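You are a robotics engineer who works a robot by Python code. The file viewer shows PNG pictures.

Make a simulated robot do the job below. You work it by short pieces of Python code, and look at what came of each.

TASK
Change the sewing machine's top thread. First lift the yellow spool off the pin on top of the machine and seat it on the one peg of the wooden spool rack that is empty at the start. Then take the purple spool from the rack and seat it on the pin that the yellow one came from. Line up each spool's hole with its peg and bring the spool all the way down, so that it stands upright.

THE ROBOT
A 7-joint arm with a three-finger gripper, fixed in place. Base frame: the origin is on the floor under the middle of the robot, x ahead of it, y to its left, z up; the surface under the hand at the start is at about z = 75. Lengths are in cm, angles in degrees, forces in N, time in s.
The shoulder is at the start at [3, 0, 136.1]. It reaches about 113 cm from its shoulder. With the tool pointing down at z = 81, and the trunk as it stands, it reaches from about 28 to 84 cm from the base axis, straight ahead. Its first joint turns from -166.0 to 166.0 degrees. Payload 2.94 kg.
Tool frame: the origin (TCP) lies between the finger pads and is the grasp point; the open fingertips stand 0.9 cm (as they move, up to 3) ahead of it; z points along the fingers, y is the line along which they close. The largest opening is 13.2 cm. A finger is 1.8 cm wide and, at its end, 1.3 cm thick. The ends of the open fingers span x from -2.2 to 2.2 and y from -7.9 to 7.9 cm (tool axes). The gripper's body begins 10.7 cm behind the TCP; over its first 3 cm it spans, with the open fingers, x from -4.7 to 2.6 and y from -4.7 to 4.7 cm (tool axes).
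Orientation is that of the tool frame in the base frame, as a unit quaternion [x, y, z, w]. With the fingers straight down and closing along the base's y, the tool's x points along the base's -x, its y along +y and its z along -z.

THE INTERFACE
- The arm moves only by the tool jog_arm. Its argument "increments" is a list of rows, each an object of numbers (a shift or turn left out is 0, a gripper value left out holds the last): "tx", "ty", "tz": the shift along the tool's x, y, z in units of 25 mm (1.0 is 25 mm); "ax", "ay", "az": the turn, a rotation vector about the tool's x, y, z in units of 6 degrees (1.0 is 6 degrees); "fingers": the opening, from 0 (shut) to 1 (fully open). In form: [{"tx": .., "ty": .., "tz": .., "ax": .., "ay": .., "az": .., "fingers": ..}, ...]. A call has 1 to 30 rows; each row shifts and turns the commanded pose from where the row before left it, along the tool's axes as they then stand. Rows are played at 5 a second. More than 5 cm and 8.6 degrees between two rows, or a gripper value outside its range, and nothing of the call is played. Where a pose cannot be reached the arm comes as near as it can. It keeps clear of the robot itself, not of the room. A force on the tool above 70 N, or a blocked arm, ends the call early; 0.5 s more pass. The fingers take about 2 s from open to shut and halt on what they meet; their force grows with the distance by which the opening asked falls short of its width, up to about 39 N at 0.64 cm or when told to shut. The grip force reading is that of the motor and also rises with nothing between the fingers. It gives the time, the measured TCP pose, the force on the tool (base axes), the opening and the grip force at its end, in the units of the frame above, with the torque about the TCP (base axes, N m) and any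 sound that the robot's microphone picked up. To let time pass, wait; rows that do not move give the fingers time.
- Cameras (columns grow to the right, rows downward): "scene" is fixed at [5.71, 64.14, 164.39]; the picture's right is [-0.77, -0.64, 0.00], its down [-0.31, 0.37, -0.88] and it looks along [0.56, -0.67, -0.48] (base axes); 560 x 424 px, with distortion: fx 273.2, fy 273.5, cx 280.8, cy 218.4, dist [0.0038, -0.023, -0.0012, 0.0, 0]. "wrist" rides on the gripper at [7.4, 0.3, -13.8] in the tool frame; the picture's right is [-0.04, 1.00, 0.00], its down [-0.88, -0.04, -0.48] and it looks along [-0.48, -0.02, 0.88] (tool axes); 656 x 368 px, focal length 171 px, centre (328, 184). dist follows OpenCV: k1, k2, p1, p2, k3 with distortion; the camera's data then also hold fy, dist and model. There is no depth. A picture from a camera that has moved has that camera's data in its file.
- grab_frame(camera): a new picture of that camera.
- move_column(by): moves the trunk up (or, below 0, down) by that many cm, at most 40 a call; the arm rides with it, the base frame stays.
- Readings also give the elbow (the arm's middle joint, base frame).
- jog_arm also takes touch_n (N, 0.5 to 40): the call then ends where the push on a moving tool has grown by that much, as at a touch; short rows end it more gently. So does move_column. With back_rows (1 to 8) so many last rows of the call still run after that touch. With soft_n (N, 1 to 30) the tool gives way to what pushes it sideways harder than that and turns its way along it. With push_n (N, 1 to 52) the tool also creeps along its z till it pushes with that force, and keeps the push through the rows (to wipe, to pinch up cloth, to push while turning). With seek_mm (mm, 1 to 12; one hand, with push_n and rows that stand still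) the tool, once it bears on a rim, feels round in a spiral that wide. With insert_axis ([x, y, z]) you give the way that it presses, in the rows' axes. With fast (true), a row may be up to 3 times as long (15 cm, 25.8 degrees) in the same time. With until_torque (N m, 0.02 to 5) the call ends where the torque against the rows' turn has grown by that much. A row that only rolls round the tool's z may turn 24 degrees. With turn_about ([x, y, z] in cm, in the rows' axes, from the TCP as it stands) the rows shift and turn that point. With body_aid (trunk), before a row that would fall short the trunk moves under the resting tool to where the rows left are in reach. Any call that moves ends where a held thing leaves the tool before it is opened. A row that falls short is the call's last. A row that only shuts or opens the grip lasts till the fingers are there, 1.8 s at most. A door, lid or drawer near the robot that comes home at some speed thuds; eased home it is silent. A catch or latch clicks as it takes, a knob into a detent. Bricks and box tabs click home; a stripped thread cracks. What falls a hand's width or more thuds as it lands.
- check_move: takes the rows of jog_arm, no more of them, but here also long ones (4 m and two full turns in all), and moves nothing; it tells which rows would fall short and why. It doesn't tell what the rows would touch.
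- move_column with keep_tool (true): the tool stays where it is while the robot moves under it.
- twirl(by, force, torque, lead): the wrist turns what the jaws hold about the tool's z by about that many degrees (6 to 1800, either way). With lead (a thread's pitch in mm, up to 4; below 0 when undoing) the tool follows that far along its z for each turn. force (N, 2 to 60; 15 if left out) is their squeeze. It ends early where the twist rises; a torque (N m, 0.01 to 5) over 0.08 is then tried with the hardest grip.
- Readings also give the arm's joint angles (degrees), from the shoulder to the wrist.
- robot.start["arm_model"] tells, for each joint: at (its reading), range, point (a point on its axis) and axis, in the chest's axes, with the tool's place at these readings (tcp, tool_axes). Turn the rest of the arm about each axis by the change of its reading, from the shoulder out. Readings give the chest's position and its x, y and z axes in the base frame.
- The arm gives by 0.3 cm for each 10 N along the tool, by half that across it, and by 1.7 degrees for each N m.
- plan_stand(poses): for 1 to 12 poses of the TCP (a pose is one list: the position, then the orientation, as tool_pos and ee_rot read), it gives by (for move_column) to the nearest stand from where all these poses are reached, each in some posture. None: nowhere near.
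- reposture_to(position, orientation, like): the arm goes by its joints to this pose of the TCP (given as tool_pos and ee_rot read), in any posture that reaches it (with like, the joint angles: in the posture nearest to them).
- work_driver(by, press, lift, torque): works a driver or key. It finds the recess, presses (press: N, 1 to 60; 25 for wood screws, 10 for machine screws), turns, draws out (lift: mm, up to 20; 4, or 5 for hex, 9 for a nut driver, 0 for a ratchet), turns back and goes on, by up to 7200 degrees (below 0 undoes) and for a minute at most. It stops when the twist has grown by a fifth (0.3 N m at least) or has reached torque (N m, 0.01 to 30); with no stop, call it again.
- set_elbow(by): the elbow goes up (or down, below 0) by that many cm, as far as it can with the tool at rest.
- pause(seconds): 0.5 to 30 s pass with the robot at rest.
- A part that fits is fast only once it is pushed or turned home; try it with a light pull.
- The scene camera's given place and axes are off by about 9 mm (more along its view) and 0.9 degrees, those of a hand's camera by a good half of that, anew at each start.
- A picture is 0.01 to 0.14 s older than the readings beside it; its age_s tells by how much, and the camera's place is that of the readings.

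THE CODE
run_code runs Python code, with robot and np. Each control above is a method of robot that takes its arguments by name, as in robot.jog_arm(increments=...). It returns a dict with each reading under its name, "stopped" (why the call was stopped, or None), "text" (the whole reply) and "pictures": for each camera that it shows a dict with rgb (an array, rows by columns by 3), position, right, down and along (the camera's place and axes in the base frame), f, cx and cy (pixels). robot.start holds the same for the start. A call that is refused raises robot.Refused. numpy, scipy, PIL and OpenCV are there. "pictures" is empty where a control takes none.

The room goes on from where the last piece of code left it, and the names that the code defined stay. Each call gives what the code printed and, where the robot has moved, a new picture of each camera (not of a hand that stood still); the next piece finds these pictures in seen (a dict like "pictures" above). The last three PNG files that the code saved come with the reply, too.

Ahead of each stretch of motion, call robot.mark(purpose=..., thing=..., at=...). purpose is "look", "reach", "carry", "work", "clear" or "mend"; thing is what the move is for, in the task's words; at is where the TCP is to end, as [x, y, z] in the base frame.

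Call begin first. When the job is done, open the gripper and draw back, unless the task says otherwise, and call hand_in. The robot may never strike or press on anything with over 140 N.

Request:
begin()

```text
The code runs in /workdir/runs/start0.
time_s: 0.0
tool_pos: [52.46, -32.38, 128.17]
ee_rot: [0.0, 1.0, 0.002, -0.002]
ft_force: [0.1, -0.2, 0.2]
torque: [0.01, -0.01, 0.0]
finger_gap: 13.19
finger_force: 0.0
joint angles: [33.3, 8.7, 31.2, 80.9, 0.1, 59.1, -33.4]
elbow: [20.73, -11.51, 172.65]
trunk travel left (down, up): [-42.5, 11.5]
chest position: [0.53, -0.25, 136.04]
chest axes: [[1.0, -0.0002, -0.004], [0.0002, 1.0, 0.0013], [0.004, -0.0013, 1.0]]
at 0 s; pictures: scene, wrist
```

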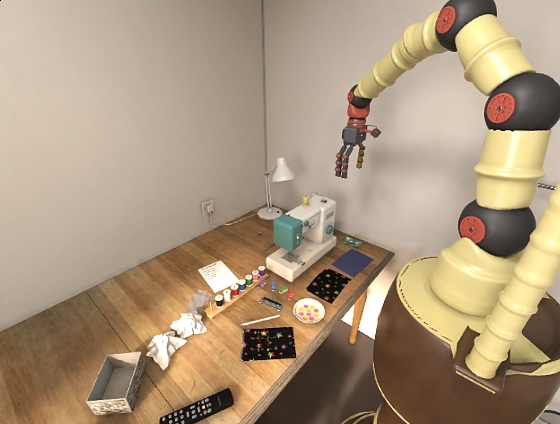

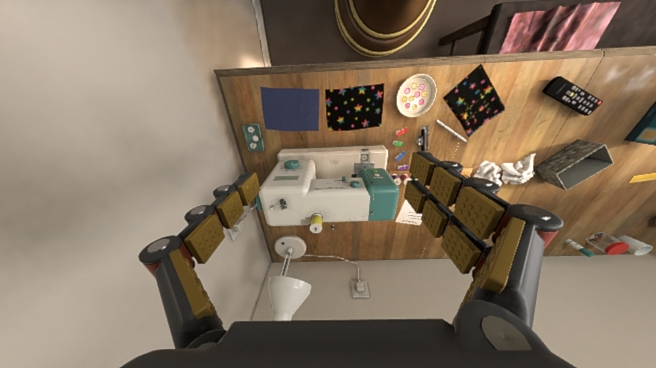

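```python
from PIL import Image
import cv2
print(robot.start.keys())
for k,v in robot.start.items():
    if k not in('pictures',): print(k, v)
for c,p in robot.start['pictures'].items():
    print(c,{k:v for k,v in p.items() if k!='rgb'})
def crop(p,box,s,name):
    im=Image.fromarray(p['rgb'] if isinstance(p,dict) else p).crop(box)
    im=im.resize((im.width*s,im.height*s),Image.LANCZOS); im.save(name)
S0=robot.start['pictures']['scene'];W0=robot.start['pictures']['wrist']
crop(S0,(190,170,370,330),6,'a.png')
crop(W0,(240,120,440,260),6,'b.png')
```

```text
dict_keys(['stopped', 'text', 'time_s', 'tool_pos', 'ee_rot', 'ft_force', 'torque', 'finger_gap', 'finger_force', 'joint angles', 'elbow', 'trunk travel left (down, up)', 'chest position', 'chest axes', 'pictures', 'arm_model'])
stopped None
text time_s: 0.0
tool_pos: [52.46, -32.38, 128.17]
ee_rot: [0.0, 1.0, 0.002, -0.002]
ft_force: [0.1, -0.2, 0.2]
torque: [0.01, -0.01, 0.0]
finger_gap: 13.19
finger_force: 0.0
joint angles: [33.3, 8.7, 31.2, 80.9, 0.1, 59.1, -33.4]
elbow: [20.73, -11.51, 172.65]
trunk travel left (down, up): [-42.5, 11.5]
chest position: [0.53, -0.25, 136.04]
chest axes: [[1.0, -0.0002, -0.004], [0.0002, 1.0, 0.0013], [0.004, -0.0013, 1.0]]
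time_s 0.0
tool_pos [52.46, -32.38, 128.17]
ee_rot [0.0, 1.0, 0.002, -0.002]
ft_force [0.1, -0.2, 0.2]
torque [0.01, -0.01, 0.0]
finger_gap 13.19
finger_force 0.0
joint angles [33.3, 8.7, 31.2, 80.9, 0.1, 59.1, -33.4]
elbow [20.73, -11.51, 172.65]
trunk travel left (down, up) [-42.5, 11.5]
chest position [0.53, -0.25, 136.04]
chest axes [[1.0, -0.0002, -0.004], [0.0002, 1.0, 0.0013], [0.004, -0.0013, 1.0]]
arm_model {'at': [33.33, 8.71, 31.17, 80.88, 0.09, 59.08, -33.36], 'range': [[-164.0, 164.0], [-84.0, 118.0], [-26.0, 95.0], [2.0, 147.0], [-164.0, 164.0], [-115.0, 115.0], [-172.0, 172.0]], 'point': [[2.53, 0.16, -17.68], [2.45, 0.18, 0.12], [5.2, -1.65, 22.23], [19.78, -11.26, 36.8], [31.06, -18.67, 33.67], [51.27, -31.94, 19.41], [51.32, -31.95, 12.41]], 'axis': [[0.004, -0.0013, -1.0], [0.5494, 0.8356, 0.0011], [0.5494, 0.8356, 0.0011], [0.5494, 0.8356, 0.0011], [0.7201, -0.4728, -0.5079], [0.55, 0.8351, 0.0024], [0.0071, -0.0018, -1.0]], 'slides': [False, False, False, False, False, False, False], 'tcp': [51.46, -31.99, -7.39], 'tool_axes': [[-1.0, 0.0002, -0.0071], [0.0002, 1.0, -0.0018], [0.0071, -0.0018, -1.0]]}
scene {'position': array([  5.71,  64.14, 164.39]), 'right': array([-0.7683, -0.6401,  0.    ]), 'down': array([-0.3086,  0.3704, -0.8761]), 'along': array([ 0.5608, -0.6731, -0.4822]), 'f': 273.2, 'cx': 280.8, 'cy': 218.4, 'fy': 273.5, 'dist': array([ 0.0038, -0.023 , -0.0012,  0.    ,  0.    ]), 'model': 'radial', 'age_s': 0.092}
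wrist {'position': array([ 45.19, -32.05, 141.78]), 'right': array([0.0447, 0.9989, 0.0021]), 'down': array([ 0.8787, -0.0404,  0.4755]), 'along': array([ 0.4752, -0.0194, -0.8797]), 'f': 171.0, 'cx': 328.0, 'cy': 184.0, 'age_s': 0.073}
at 0 s; pictures: a.png, b.png
```

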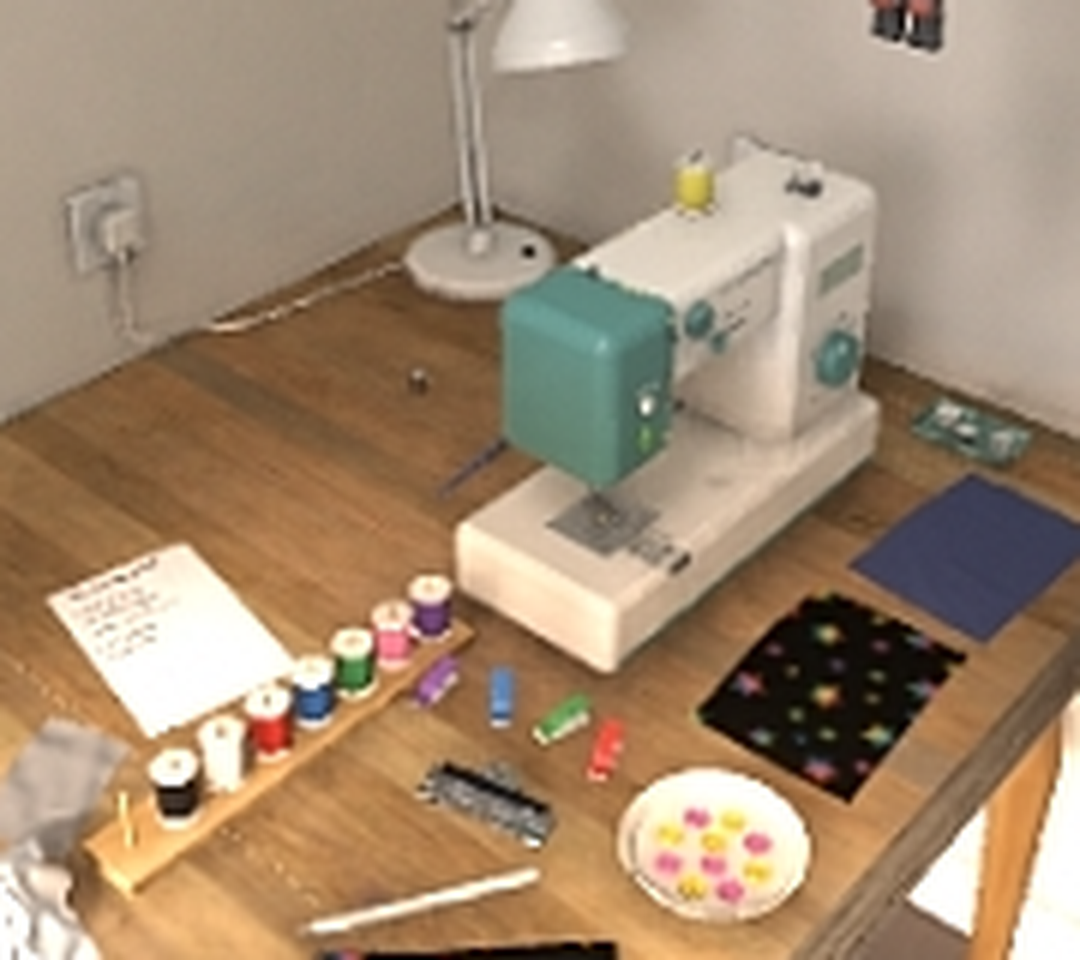

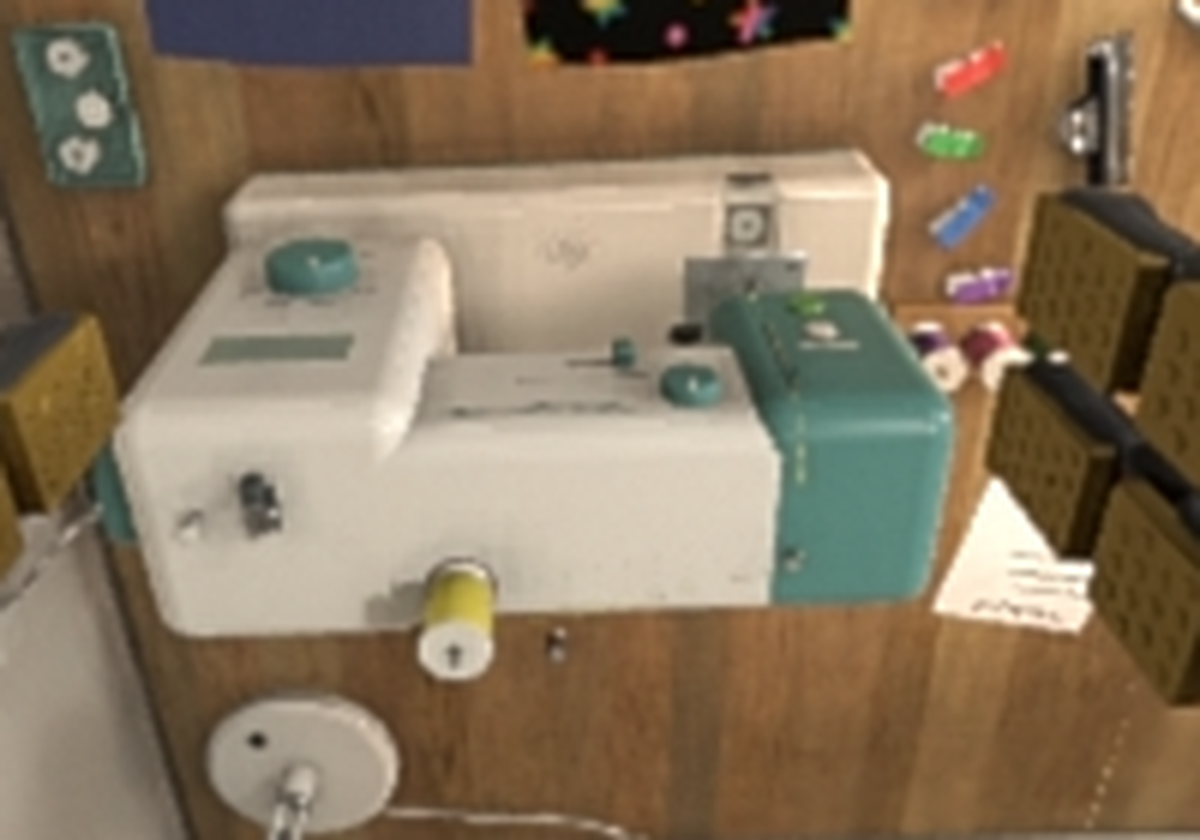

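```python
from scipy.spatial.transform import Rotation as R
np.set_printoptions(precision=2,suppress=True)
def ray(p,u,v):
    if 'dist' in p and p.get('dist') is not None:
        K=np.array([[p['f'],0,p['cx']],[0,p.get('fy',p['f']),p['cy']],[0,0,1]])
        x,y=cv2.undistortPoints(np.array([[[u,v]]],float),K,np.array(p['dist'],float))[0,0]
    else:
        x=(u-p['cx'])/p['f'];y=(v-p['cy'])/p['f']
    d=np.array(p['along'])+x*np.array(p['right'])+y*np.array(p['down'])
    return np.array(p['position'],float),d/np.linalg.norm(d)
def proj(p,X):
    X=np.array(X,float)-p['position']
    c=np.array([X@p['right'],X@p['down'],X@p['along']])
    if 'dist' in p and p.get('dist') is not None:
        K=np.array([[p['f'],0,p['cx']],[0,p.get('fy',p['f']),p['cy']],[0,0,1]])
        return cv2.projectPoints(c.reshape(1,3),np.zeros(3),np.zeros(3),K,np.array(p['dist'],float))[0].ravel()
    return np.array([p['cx']+p['f']*c[0]/c[2],p['cy']+p['f']*c[1]/c[2]])
def tri(obs):
    A=np.zeros((3,3));b=np.zeros(3)
    rs=[ray(*o) for o in obs]
    for o,d in rs:
        M=np.eye(3)-np.outer(d,d);A+=M;b+=M@o
    X=np.linalg.solve(A,b)
    return X,[round(float(np.linalg.norm(np.cross(X-o,d))),2) for o,d in rs]
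def onz(p,u,v,z):
    o,d=ray(p,u,v);return o+d*(z-o[2])/d[2]
def uc(box,s,x,y): return (box[0]+x/s-0.5,box[1]+y/s-0.5)
a=lambda x,y:(S0,*uc((190,170),6,x,y))
b=lambda x,y:(W0,*uc((240,120),6,x,y))
print('yellow top',tri([a(694,160),b(455,652)]))
print('yellow base',tri([a(695,208),b(463,582)]))
print('purple top',tri([a(430,586),b(943,371)]))
print('pink top',tri([a(392,613),b(1003,370)]))
print('bobbin winder',tri([a(805,180),b(260,500)]))
print('lamp switch',tri([a(528,251),b(259,740)]))
print('thimble',tri([a(417,378),b(556,645)]))
print('blue clip',tri([a(502,696),b(964,217)]))
print('red clip',tri([a(606,748),b(970,70)]))
print('green knob',tri([a(835,358),b(312,266)]))
for n,xy in dict(pegtop=(123,793),pegbase=(128,843),blacktop=(174,767),purp=(430,586)).items():
    for z in (75,76.5,78,80,81): print(n,z,onz(*a(*xy),z))
crop(S0,(195,255,275,325),14,'a.png')
crop(S0,(285,185,335,225),20,'b.png')
crop(W0,(295,195,340,245),20,'c.png')
```

```text
yellow top (array([ 74.24, -36.4 , 110.12]), [0.13, 0.13])
yellow base (array([ 73.91, -36.3 , 106.01]), [0.19, 0.19])
purple top (array([76.73, -6.91, 83.52]), [0.02, 0.02])
pink top (array([76.97, -2.95, 83.27]), [0.02, 0.02])
bobbin winder (array([ 68.32, -44.02, 107.36]), [0.14, 0.14])
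lamp switch (array([109.38, -57.  ,  81.84]), [0.1, 0.1])
thimble (array([102.52, -32.43,  79.75]), [0.32, 0.32])
blue clip (array([68.03, -5.18, 78.74]), [0.09, 0.09])
red clip (array([58.87, -6.13, 78.48]), [0.08, 0.08])
green knob (array([ 64.27, -44.3 ,  91.7 ]), [0.28, 0.28])
pegtop 75 [85.16 17.11 75.  ]
pegtop 76.5 [83.83 17.9  76.5 ]
pegtop 78 [82.49 18.69 78.  ]
pegtop 80 [80.72 19.74 80.  ]
pegtop 81 [79.83 20.27 81.  ]
pegbase 75 [81.07 19.82 75.  ]
pegbase 76.5 [79.8  20.56 76.5 ]
pegbase 78 [78.54 21.31 78.  ]
pegbase 80 [76.85 22.3  80.  ]
pegbase 81 [76.01 22.79 81.  ]
blacktop 75 [84.35 13.08 75.  ]
blacktop 76.5 [83.03 13.94 76.5 ]
blacktop 78 [81.71 14.79 78.  ]
blacktop 80 [79.95 15.94 80.  ]
blacktop 81 [79.08 16.51 81.  ]
purp 75 [ 84.25 -14.4   75.  ]
purp 76.5 [ 82.93 -13.08  76.5 ]
purp 78 [ 81.61 -11.76  78.  ]
purp 80 [ 79.85 -10.01  80.  ]
purp 81 [78.97 -9.13 81.  ]
at 0 s; pictures: a.png, b.png, c.png
```

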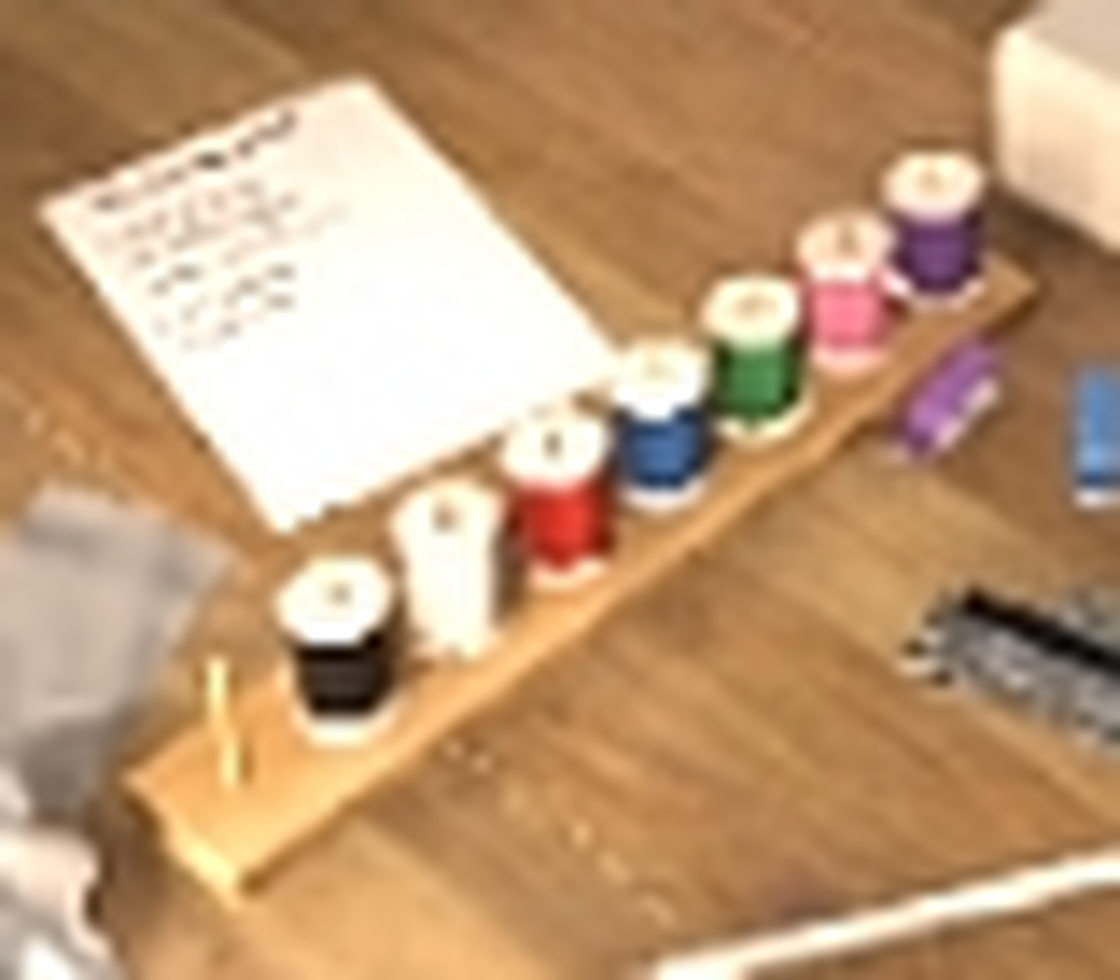

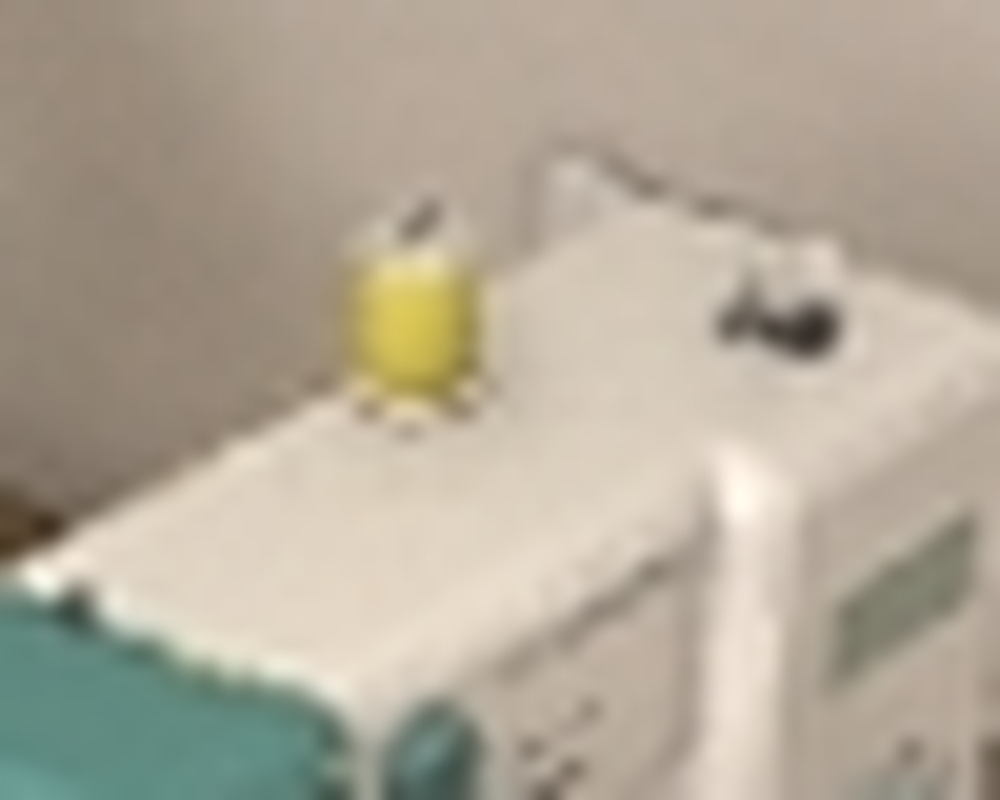

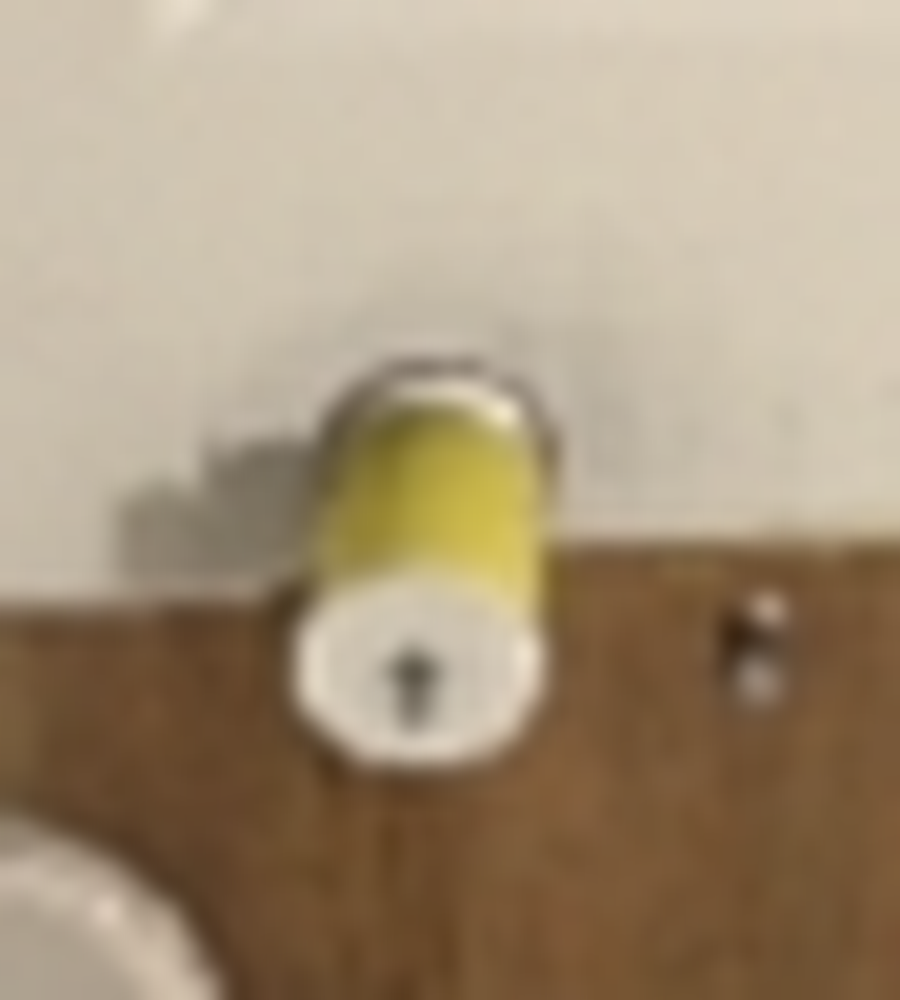

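```python
print('lamp shade',tri([(S0,283,178),(W0,290,283)]), tri([(S0,281,160),(W0,283,318)]))
print('teal top front-left',tri([a(600,350),b(935,420)]))
print('teal top back-left',tri([a(508,305),b(915,592)]))
print('bed front-left',tri([a(612,605),b(880,180)]))
Rg=R.from_matrix(np.array([[0,1,0],[1,0,0],[0,0,-1]]).T)
qg=Rg.as_quat();print(qg)
poses=[[74.2,-36.4,109,*qg],[74.2,-36.4,120,*qg],[78,-8,120,*qg],[78,-8,81,*qg],[80,21,80,*qg],[80,21,90,*qg]]
print(robot.plan_stand(poses=[list(map(float,p)) for p in poses]))
last=robot.start
def cur():
    return np.array(last['tool_pos'],float),R.from_quat(last['ee_rot'])
def rows_from(p0,R0,pts,rots,fing=None):
    rows=[];p=np.array(p0,float);Rc=R0
    for i,(q,Rn) in enumerate(zip(pts,rots)):
        t=Rc.inv().apply(np.array(q)-p)/2.5
        aa=np.degrees((Rc.inv()*Rn).as_rotvec())/6
        r=dict(tx=t[0],ty=t[1],tz=t[2],ax=aa[0],ay=aa[1],az=aa[2])
        if fing is not None and fing[i] is not None: r['fingers']=fing[i]
        rows.append({k:round(float(v),5) for k,v in r.items()});p=np.array(q,float);Rc=Rn
    return rows
p0,R0=cur()
rows=rows_from(p0,R0,[p[:3] for p in [poses[1],poses[0],poses[1],poses[2],poses[5],poses[4]]],[Rg]*6)
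print(robot.check_move(increments=rows)['text'])
```

```text
lamp shade (array([ 95.32, -45.6 , 111.18]), [0.45, 0.45]) (array([ 97.  , -46.09, 120.13]), [1.08, 1.08])
teal top front-left (array([ 67.68, -15.91, 104.2 ]), [0.16, 0.16])
teal top back-left (array([ 76.36, -15.83, 104.87]), [0.2, 0.2])
bed front-left (array([ 63.53, -12.84,  84.85]), [0.06, 0.06])
[0.71 0.71 0.   0.  ]
{'stopped': None, 'text': 'by: None', 'by': None, 'pictures': {}}
every row is in reach
at 0 s; pictures: scene, wrist
```

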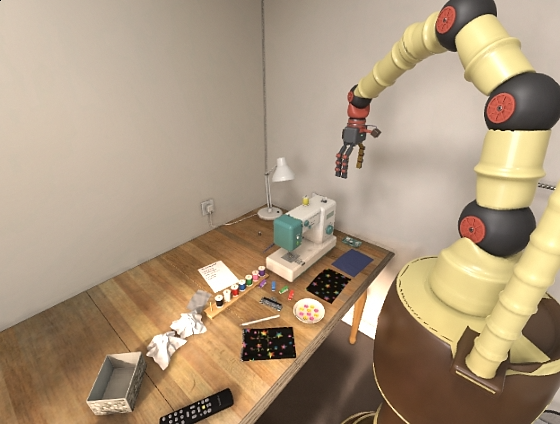

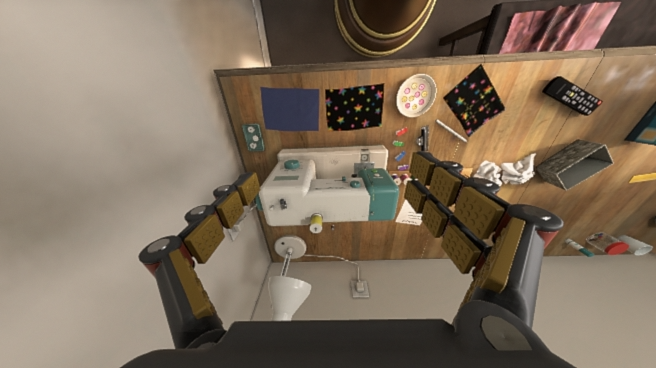

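```python
for p in poses+[[77,-7,83,*qg],[78,21,82,*qg]]:
    print(np.array(p[:3]),robot.plan_stand(poses=[list(map(float,p))])['text'])
rows=rows_from(p0,R0,[[74.2,-36.4,120],[74.2,-36.4,109],[74.2,-36.4,118],[78,-5,118],[80,21,90],[80,21,79],[80,21,90],[79,-8,90],[79,-8,79]],[Rg]*9)
print(robot.check_move(increments=rows)['text'])
```

```text
[ 74.2 -36.4 109. ] by: 0.0
[ 74.2 -36.4 120. ] by: 0.0
[ 78  -8 120] by: 10.0
[78 -8 81] by: -20.0
[80 21 80] by: -20.0
[80 21 90] by: -10.0
[77 -7 83] by: -20.0
[78 21 82] by: -20.0
every row is in reach
at 0 s; pictures: scene, wrist
```

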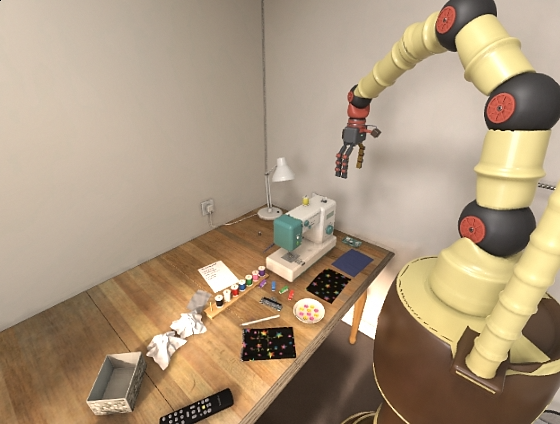

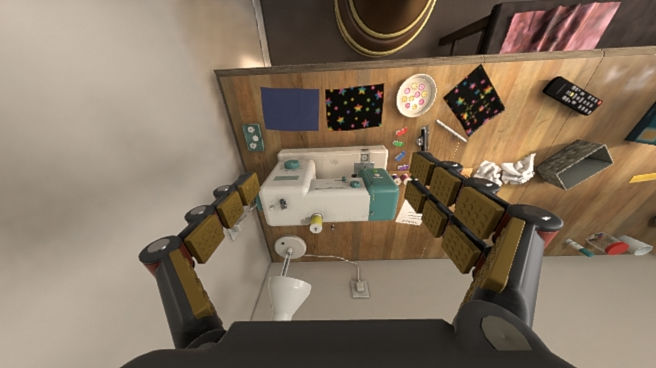

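```python
from scipy.spatial.transform import Slerp
from scipy.interpolate import CubicSpline, PchipInterpolator
views=[dict(name='start',pic=W0,scene=S0,pos=np.array(robot.start['tool_pos']),rot=R.from_quat(robot.start['ee_rot']),gap=13.19)]
def prof(n,ramp=0.3):
    t=(np.arange(n)+0.5)/n
    v=np.minimum(1,np.minimum(t,1-t)/ramp); v=np.sin(v*np.pi/2)
    return np.cumsum(v)/v.sum()
def path(way,n,Rt=None,f=None,f0=None,p0=None,ramp=0.3):
    pc,Rc=cur()
    if p0 is not None: pc=np.array(p0,float)
    W=np.array([pc]+[np.array(w,float) for w in way])
    d=np.r_[0,np.cumsum(np.linalg.norm(np.diff(W,axis=0),axis=1)+1e-9)]
    sp=PchipInterpolator(d/d[-1],W) if len(W)>2 else (lambda s:W[0]+np.outer(s,W[1]-W[0]))
    s=np.clip(prof(n,ramp),0,1)
    pts=sp(s)
    Rt=Rc if Rt is None else Rt
    rots=Slerp([0,1],R.concatenate([Rc,Rt]))(s)
    fing=None
    if f is not None: fing=[f]*n
    return rows_from(pc,Rc,pts,[rots[i] for i in range(n)],fing)
def do(rows,name,**kw):
    global last
    r=robot.jog_arm(increments=rows,**kw);last=r
    print(name,'|',r['text'].replace('\n',' ; '))
    rec(name,r);return r
def rec(name,r):
    P=r.get('pictures') or {}
    w=P.get('wrist') or robot.grab_frame(camera='wrist')['pictures']['wrist']
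    s=P.get('scene') or robot.grab_frame(camera='scene')['pictures']['scene']
    views.append(dict(name=name,pic=w,scene=s,pos=np.array(r['tool_pos']),rot=R.from_quat(r['ee_rot']),gap=r['finger_gap']))
tgt=[73.5,-36.4,119.5]
rows=path([tgt],16,Rg,f=0.45)
print(robot.check_move(increments=rows)['text'])
robot.mark(purpose='reach',thing='yellow spool',at=tgt)
r=do(rows,'aboveY')
crop(views[-1]['pic'],(228,90,428,290),5,'a.png')
```

```text
every row is in reach
aboveY | time_s: 4.5 ; tool_pos: [73.45, -36.22, 119.7] ; ee_rot: [0.706, 0.709, -0.002, 0.001] ; ft_force: [-0.5, -1.1, 0.8] ; torque: [-0.01, -0.03, -0.05] ; finger_gap: 5.92 ; finger_force: 0.1 ; joint angles: [27.3, 46.3, 18.1, 45.8, -0.1, 69.3, 62.6] ; elbow: [37.12, -17.51, 157.52] ; joints allow a turn about the tool's z of: [110.0, -230.0] ; trunk travel left (down, up): [-42.5, 11.5] ; chest position: [0.89, -0.34, 135.96] ; chest axes: [[1.0, 0.0, -0.006], [0.0, 1.0, 0.0019], [0.006, -0.0019, 1.0]]
at 4 s; pictures: scene, wrist, a.png
```

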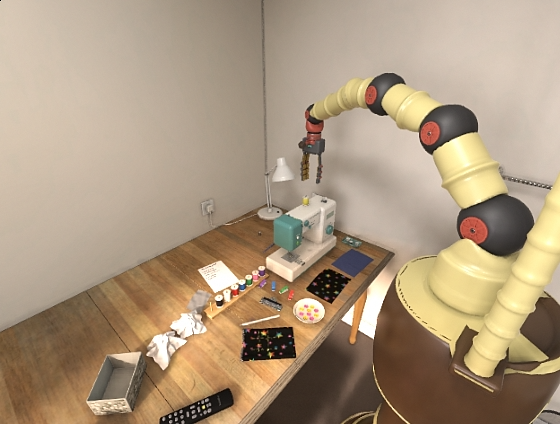

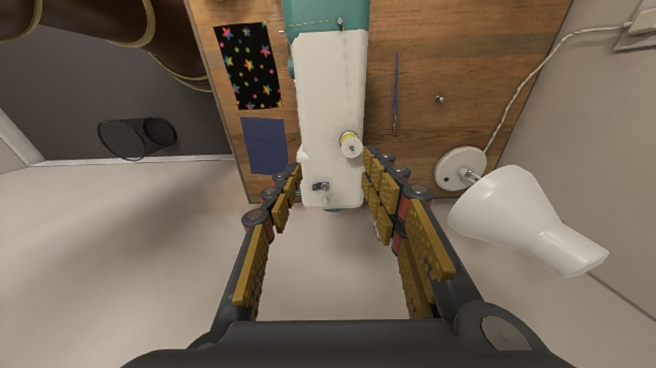

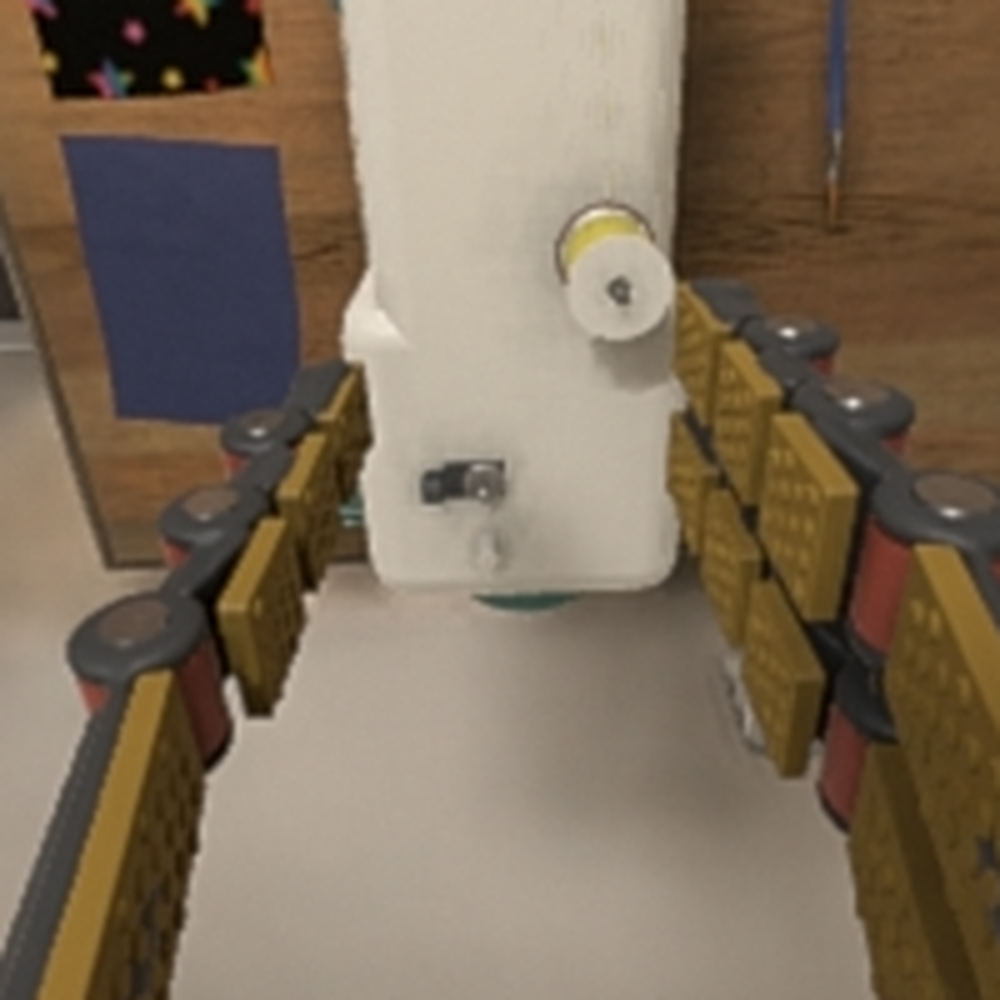

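```python
W1=views[1]['pic']
print({k:v for k,v in W1.items() if k!='rgb'})
c=lambda x,y:(W1,*uc((228,90),5,x,y))
print('Ytop',tri([c(618,286),(W0,*uc((295,195),20,418,668))]))
print('winder',tri([c(483,482),b(260,505)]))
print('lampsw',tri([(W1,446.3,179.3),b(259,740)]))
print('thimble',tri([(W1,439.5,99),b(556,645)]))
for v in views:
    p=v['pic'];Ri=v['rot'].inv()
    print(Ri.apply(p['position']-v['pos']),np.array2string(np.array([Ri.apply(p[k]) for k in('right','down','along')]),precision=4))
    print('tcp px',proj(p,v['pos']),proj(v['scene'],v['pos']),proj(v['scene'],v['pos']-[0,0,3]))
crop(W1,(330,120,375,165),20,'a.png')
crop(views[1]['scene'],(285,130,345,215),12,'b.png')
```

```text
{'position': array([ 73.7 , -28.89, 133.28]), 'right': array([ 1.  , -0.04,  0.  ]), 'down': array([-0.04, -0.88,  0.48]), 'along': array([-0.02, -0.48, -0.88]), 'f': 171.0, 'cx': 328.0, 'cy': 184.0, 'age_s': 0.078}
Ytop (array([ 76.98, -36.72, 107.21]), [0.05, 0.05])
winder (array([ 72.16, -45.93, 102.48]), [0.17, 0.17])
lampsw (array([118.52, -60.86,  73.52]), [0.42, 0.42])
thimble (array([109.61, -32.64,  71.59]), [0.11, 0.11])
[  7.32   0.38 -13.58] [[-0.0447  0.9989  0.0017]
 [-0.8768 -0.0385 -0.4792]
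 [-0.4787 -0.0229  0.8777]]
tcp px [327.63 183.22] [345.87 171.91] [345.01 179.06]
[  7.27   0.26 -13.61] [[-0.0452  0.999  -0.0015]
 [-0.8788 -0.0405 -0.4755]
 [-0.4751 -0.0203  0.8797]]
tcp px [328.52 183.2 ] [307.03 177.64] [306.73 183.7 ]
at 4 s; pictures: a.png, b.png
```

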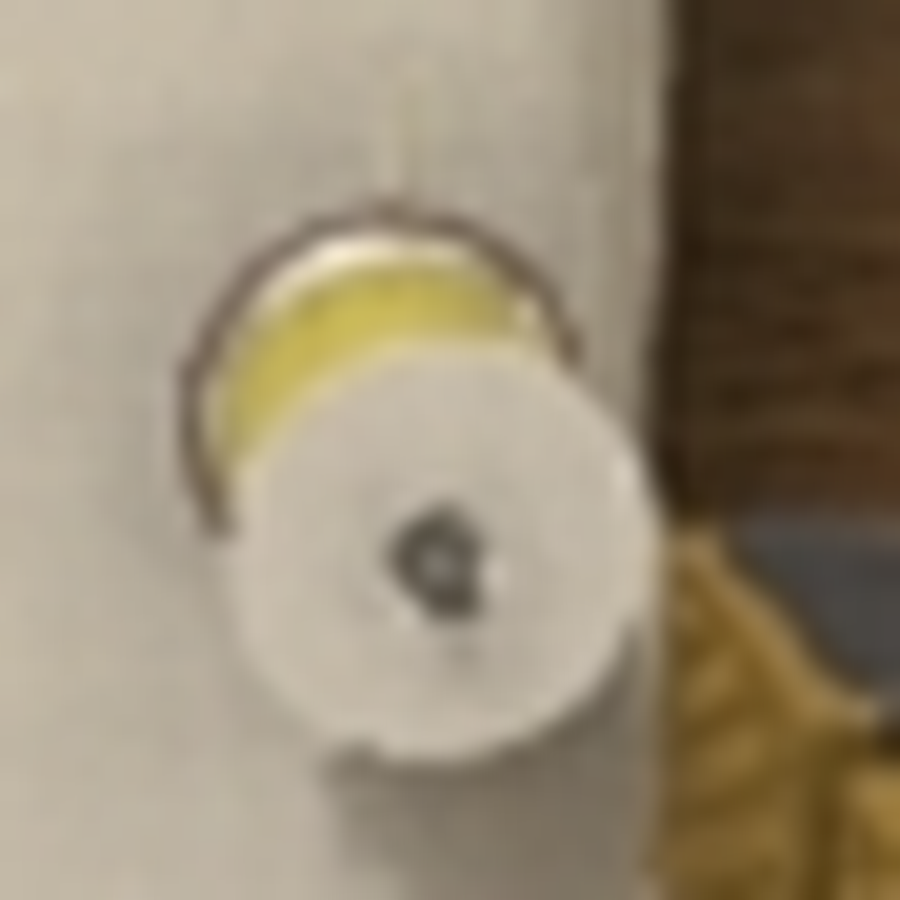

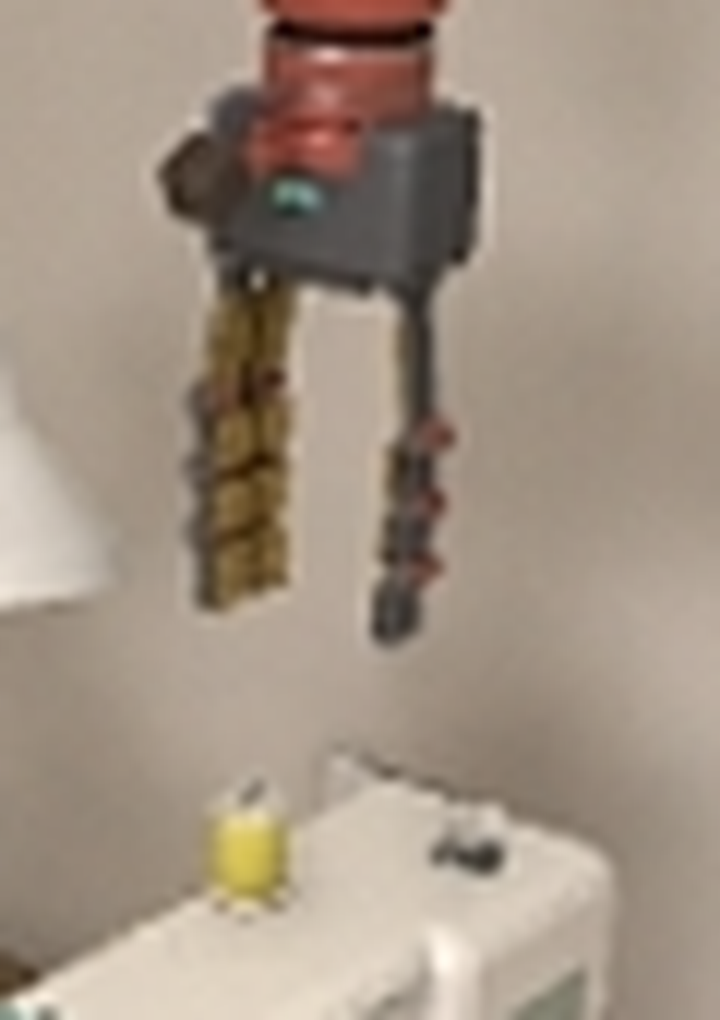

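```python
def projv(p,X):
    X=np.asarray(X,float)-p['position']
    cx=X@p['right'];cy=X@p['down'];cz=X@p['along']
    x=cx/cz;y=cy/cz
    if p.get('dist') is not None:
        k1,k2,p1,p2,k3=p['dist'];r2=x*x+y*y;rad=1+k1*r2+k2*r2**2+k3*r2**3
        x,y=x*rad+2*p1*x*y+p2*(r2+2*x*x),y*rad+p1*(r2+2*y*y)+2*p2*x*y
    uv=np.stack([p['cx']+p['f']*x,p['cy']+p.get('fy',p['f'])*y],-1)
    uv[cz<=0]=-1e3
    return uv
def ortho(p,z,x0,x1,y0,y1,res):
    xs=np.arange(x0,x1,res);ys=np.arange(y0,y1,res)
    Y,X=np.meshgrid(ys,xs)
    uv=projv(p,np.stack([X,Y,np.full_like(X,z)],-1)).astype(np.float32)
    return cv2.remap(p['rgb'],uv[...,0],uv[...,1],cv2.INTER_CUBIC)
ims=[ortho(p,75,35,130,-75,40,0.2) for p in (S0,W0,W1)]
Image.fromarray(np.hstack(ims)).save('a.png')
```

```text
at 4 s; pictures: a.png
```

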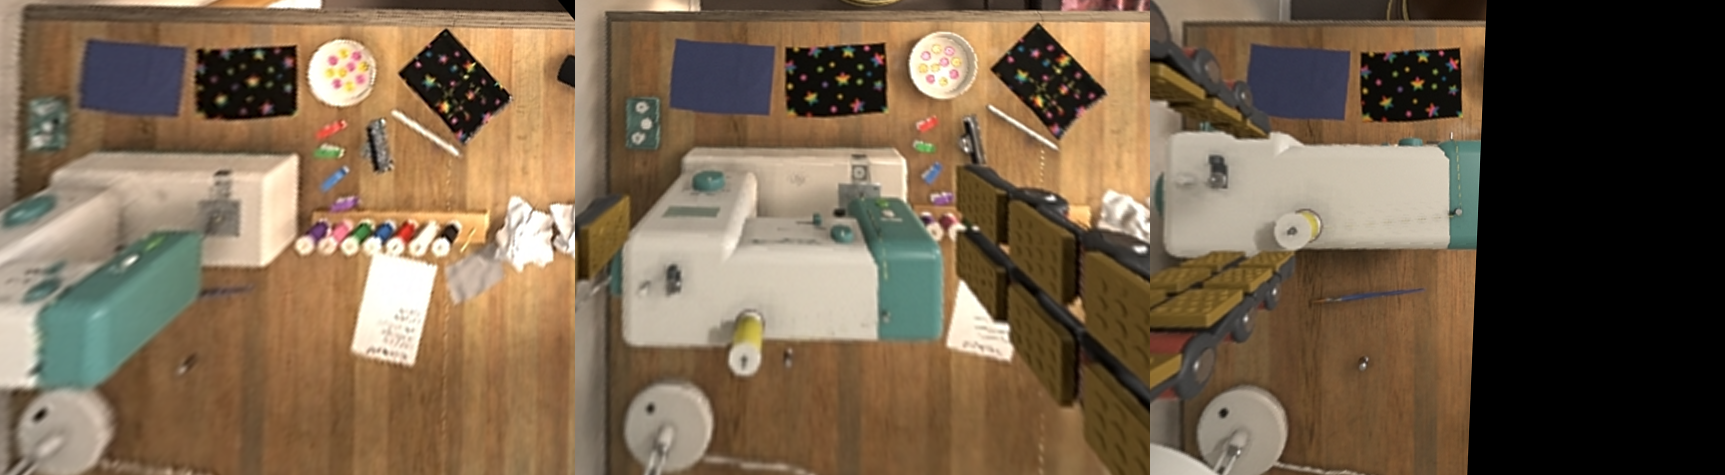

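```python
from scipy.optimize import least_squares
from scipy.sparse import lil_matrix
CAL=dict(w=np.zeros(6),s=np.zeros(6),zt=75.0,pv={})
def corr(p,d,e=None):
    M=np.array([p['right'],p['down'],p['along']]).T
    U,_,Vt=np.linalg.svd(M);M=U@Vt
    d=np.array(d,float)+(0 if e is None else e)
    q=dict(p);q['position']=np.array(p['position'])+M@d[:3]
    M2=M@R.from_rotvec(np.radians(d[3:])).as_matrix()
    q['right'],q['down'],q['along']=M2.T
    return q
def cam(i):
    if i=='S': return corr(S0,CAL['s'])
    return corr(views[i]['pic'],CAL['w'],CAL['pv'].get(i))
def match_plane(i,j,boxes,z=75.1,res=0.12,half=22,srch=25,thr=0.85,md=2.0,blur=(1.5,1.5)):
    out=[];ci,cj=cam(i),cam(j)
    for (x0,x1,y0,y1) in boxes:
        m=(half+srch+2)*res
        X0,Y0=x0-m,y0-m
        A=ortho(ci,z,X0,x1+m,Y0,y1+m,res).astype(np.float32);B=ortho(cj,z,X0,x1+m,Y0,y1+m,res).astype(np.float32)
        A=cv2.GaussianBlur(A,(0,0),blur[0]);B=cv2.GaussianBlur(B,(0,0),blur[1])
        g=A.mean(2);mask=np.zeros(g.shape,np.uint8);k=half+srch+2;mask[k:-k,k:-k]=1
        cs=cv2.goodFeaturesToTrack(g,40,0.03,md/res,mask=mask,blockSize=15)
        if cs is None: continue
        for cc,rr in cs[:,0].astype(int):
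            T=A[rr-half:rr+half+1,cc-half:cc+half+1];Sr=B[rr-half-srch:rr+half+srch+1,cc-half-srch:cc+half+srch+1]
            C=cv2.matchTemplate(Sr,T,cv2.TM_CCOEFF_NORMED)
            a_,b_=np.unravel_index(C.argmax(),C.shape)
            if C.max()<thr or min(a_,b_)==0 or max(a_,b_)==2*srch: continue
            da=0.5*(C[a_-1,b_]-C[a_+1,b_])/(C[a_-1,b_]-2*C[a_,b_]+C[a_+1,b_]);db=0.5*(C[a_,b_-1]-C[a_,b_+1])/(C[a_,b_-1]-2*C[a_,b_]+C[a_,b_+1])
            Pi=np.array([X0+rr*res,Y0+cc*res,z]);Pj=Pi+[(a_+da-srch)*res,(b_+db-srch)*res,0]
            ui=projv(ci,Pi[None])[0];uj=projv(cj,Pj[None])[0]
            out.append(dict(obs=[(i,*ui,0.35),(j,*uj,0.35)],plane=0.15,X=Pi))
    return out
def BA(tracks,verbose=True,zsig=0.5,pvs=(0.04,0.08)):
    vs=sorted({o[0] for t in tracks for o in t['obs'] if o[0]!='S'});nv=len(vs);n0=13+6*nv
    for t in tracks:
        if 'X' not in t: t['X']=tri([(cam(o[0]),o[1],o[2]) for o in t['obs']])[0]
    x0=np.r_[CAL['w'],CAL['s'],CAL['zt'],np.concatenate([CAL['pv'].get(i,np.zeros(6)) for i in vs]),np.concatenate([t['X'] for t in tracks])]
    ob={}
    for k,t in enumerate(tracks):
        for o in t['obs']: ob.setdefault(o[0],[]).append((k,o[1],o[2],o[3]))
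    ob={i:np.array(v) for i,v in ob.items()}
    pl=np.array([k for k,t in enumerate(tracks) if t.get('plane')],int);pls=np.array([tracks[k]['plane'] for k in pl])
    vert=[(k,t['above']) for k,t in enumerate(tracks) if 'above' in t]
    rob=lambda r:np.sign(r)*np.sqrt(2*2.0*np.log1p(r*r/4.0))
    def f(x,raw=False):
        P=x[n0:].reshape(-1,3);res=[x[:3]/0.3,x[3:6]/0.35,x[6:9]/0.6,x[9:12]/0.55,[(x[12]-75)/zsig]]
        pv=x[13:n0].reshape(-1,6);res+=[(pv/np.array([pvs[0]]*3+[pvs[1]]*3)).ravel()]
        rr={}
        for i,o in ob.items():
            cm=corr(S0,x[6:12]) if i=='S' else corr(views[i]['pic'],x[:6],pv[vs.index(i)])
            e=projv(cm,P[o[:,0].astype(int)])-o[:,1:3];rr[i]=e
            res.append(rob((e/o[:,3:4]).ravel()))
        res.append(rob((P[pl,2]-x[12]-0.1)/pls))
        return rr if raw else np.concatenate(res)
    m=len(f(x0));Sp=lil_matrix((m,len(x0)),dtype=int);r=0
    for k in range(n0): Sp[k,k]=1
    r=n0
    for i,o in ob.items():
        for k in o[:,0].astype(int):
            if i=='S': Sp[r:r+2,6:12]=1
            else:
                Sp[r:r+2,0:6]=1;q=13+6*vs.index(i);Sp[r:r+2,q:q+6]=1
            Sp[r:r+2,n0+3*k:n0+3*k+3]=1;r+=2
    for k in pl: Sp[r,12]=1;Sp[r,n0+3*k+2]=1;r+=1
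    from scipy.optimize._numdiff import approx_derivative,group_columns
    Sp=Sp.tocsr();grp=group_columns(Sp)
    x=x0.copy();lam=1e-3;fx=f(x)
    for it in range(60):
        J=approx_derivative(f,x,method='2-point',abs_step=1e-5,sparsity=(Sp,grp),f0=fx)
        H=(J.T@J).toarray();g=J.T@fx
        for _ in range(8):
            dx=-np.linalg.solve(H+lam*np.eye(len(x)),g);fn=f(x+dx)
            if fn@fn<fx@fx: break
            lam*=10
        else: break
        imp=fx@fx-fn@fn;x=x+dx;fx=fn;lam/=5
        if imp<1e-3: break
    Cv=np.linalg.inv(H);sd=np.sqrt(np.diag(Cv))
    CAL['w']=x[:6].copy();CAL['s']=x[6:12].copy();CAL['zt']=x[12]
    for k,i in enumerate(vs): CAL['pv'][i]=x[13+6*k:19+6*k].copy()
    for k,t in enumerate(tracks): t['X']=x[n0+3*k:n0+3*k+3].copy();t['sd']=sd[n0+3*k:n0+3*k+3]
    if verbose:
        print('w',x[:6],'sd',sd[:6]);print('s',x[6:12],'sd',sd[6:12]);print('zt',round(x[12],2),round(sd[12],2),'cost',round(fx@fx,1),m-len(x))
        print({i:(len(e),round(float(np.median(np.linalg.norm(e,axis=1))),2)) for i,e in f(x,True).items()})
        for t in tracks:
            if 'name' in t: print(t['name'],t['X'],t['sd'],[list(np.round(projv(cam(o[0]),t['X'][None])[0]-o[1:3],1).astype(float)) for o in t['obs']].__repr__().replace('np.float64',''))
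T01=match_plane(0,1,[(42,59,-58,-12)])
T0S=match_plane(0,'S',[(42,59,-58,-12),(39,62,5,33),(56,70,-9,0)],blur=(2.5,1.5),thr=0.8)
print(len(T01),len(T0S))
man=[dict(name='Ytop',obs=[(0,*uc((295,195),20,418,670),0.3),(1,*uc((330,120),20,441,551),0.3),('S',*uc((285,185),20,410,238),0.6)]),
dict(name='lampsw',obs=[(0,*b(259,740)[1:],0.4),(1,446.3,179.3,0.6),('S',*a(528,251)[1:],0.4)]),
dict(name='winder',obs=[(0,*b(260,512)[1:],1.5),(1,*c(483,482)[1:],1.0)]),
dict(name='purple',obs=[(0,*b(943,371)[1:],0.5),('S',*a(430,586)[1:],0.5)])]
BA(T01+T0S+man)
crop(W1,(420,80,480,200),8,'a.png')
```

```text
31 29
w [ 0.03  0.27  0.26 -0.26 -0.42 -0.22] sd [0.15 0.18 0.24 0.14 0.15 0.22]
s [-0.37  0.39 -0.32 -0.24 -0.57 -0.57] sd [0.48 0.48 0.52 0.2  0.19 0.26]
zt 75.4 0.34 cost 30.7 128
{0: (64, 0.04), 1: (34, 0.03), 'S': (32, 0.06)}
Ytop [ 76.71 -36.89 108.19] [0.14 0.11 0.31] [[(0.1), (-0.1)], [(0.0), (0.1)], [(-0.1), (-0.2)]]
lampsw [114.68 -59.37  77.9 ] [0.61 0.44 0.71] [[(-0.0), (0.2)], [(-0.4), (0.1)], [(-0.2), (0.0)]]
winder [ 72.03 -45.69 104.05] [0.21 0.38 0.7 ] [[(-0.2), (0.1)], [(-0.0), (-0.1)]]
purple [78.45 -6.56 81.4 ] [0.3  0.26 0.45] [[(0.0), (0.1)], [(0.1), (0.1)]]
at 4 s; pictures: a.png
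```

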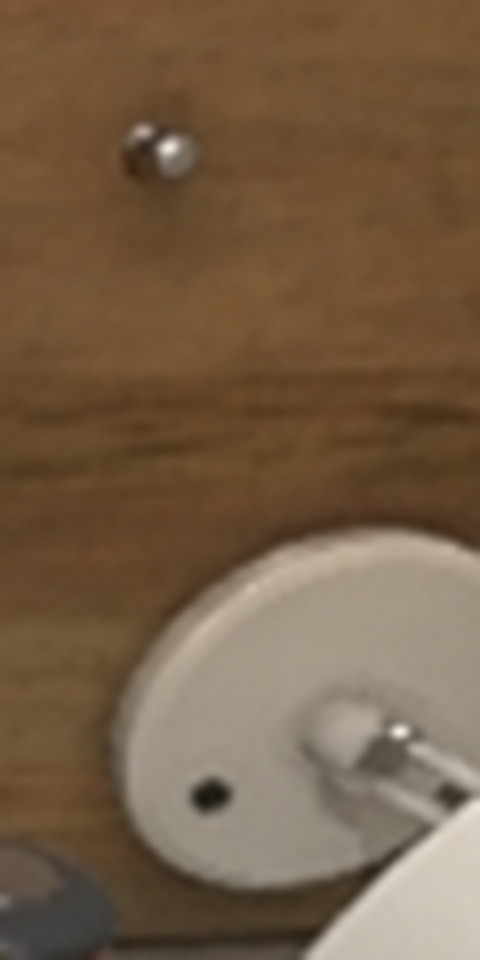

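```python
tgt=[76.7,-36.9,112.8]
rows=path([tgt],7,Rg)
robot.mark(purpose='reach',thing='yellow spool',at=tgt)
r=do(rows,'preY')
crop(views[-1]['pic'],(268,110,398,230),8,'a.png')
crop(views[-1]['scene'],(280,150,340,220),12,'b.png')
print(projv(cam(2),np.array([man[0]['X']])))
```

```text
preY | time_s: 6.3 ; tool_pos: [76.88, -36.91, 112.87] ; ee_rot: [0.709, 0.705, 0.002, 0.001] ; ft_force: [0.7, 0.7, 0.0] ; torque: [0.0, 0.0, 0.0] ; finger_gap: 5.92 ; finger_force: 0.1 ; joint angles: [26.7, 57.1, 15.5, 38.2, 0.2, 68.6, 63.6] ; elbow: [40.03, -18.95, 151.07] ; joints allow a turn about the tool's z of: [100.0, -230.0] ; trunk travel left (down, up): [-42.5, 11.5] ; chest position: [0.95, -0.18, 136.01] ; chest axes: [[1.0, 0.0, -0.0064], [0.0, 1.0, 0.0021], [0.0064, -0.0021, 1.0]]
[[327.5  161.53]]
at 6 s; pictures: scene, wrist, a.png, b.png
```

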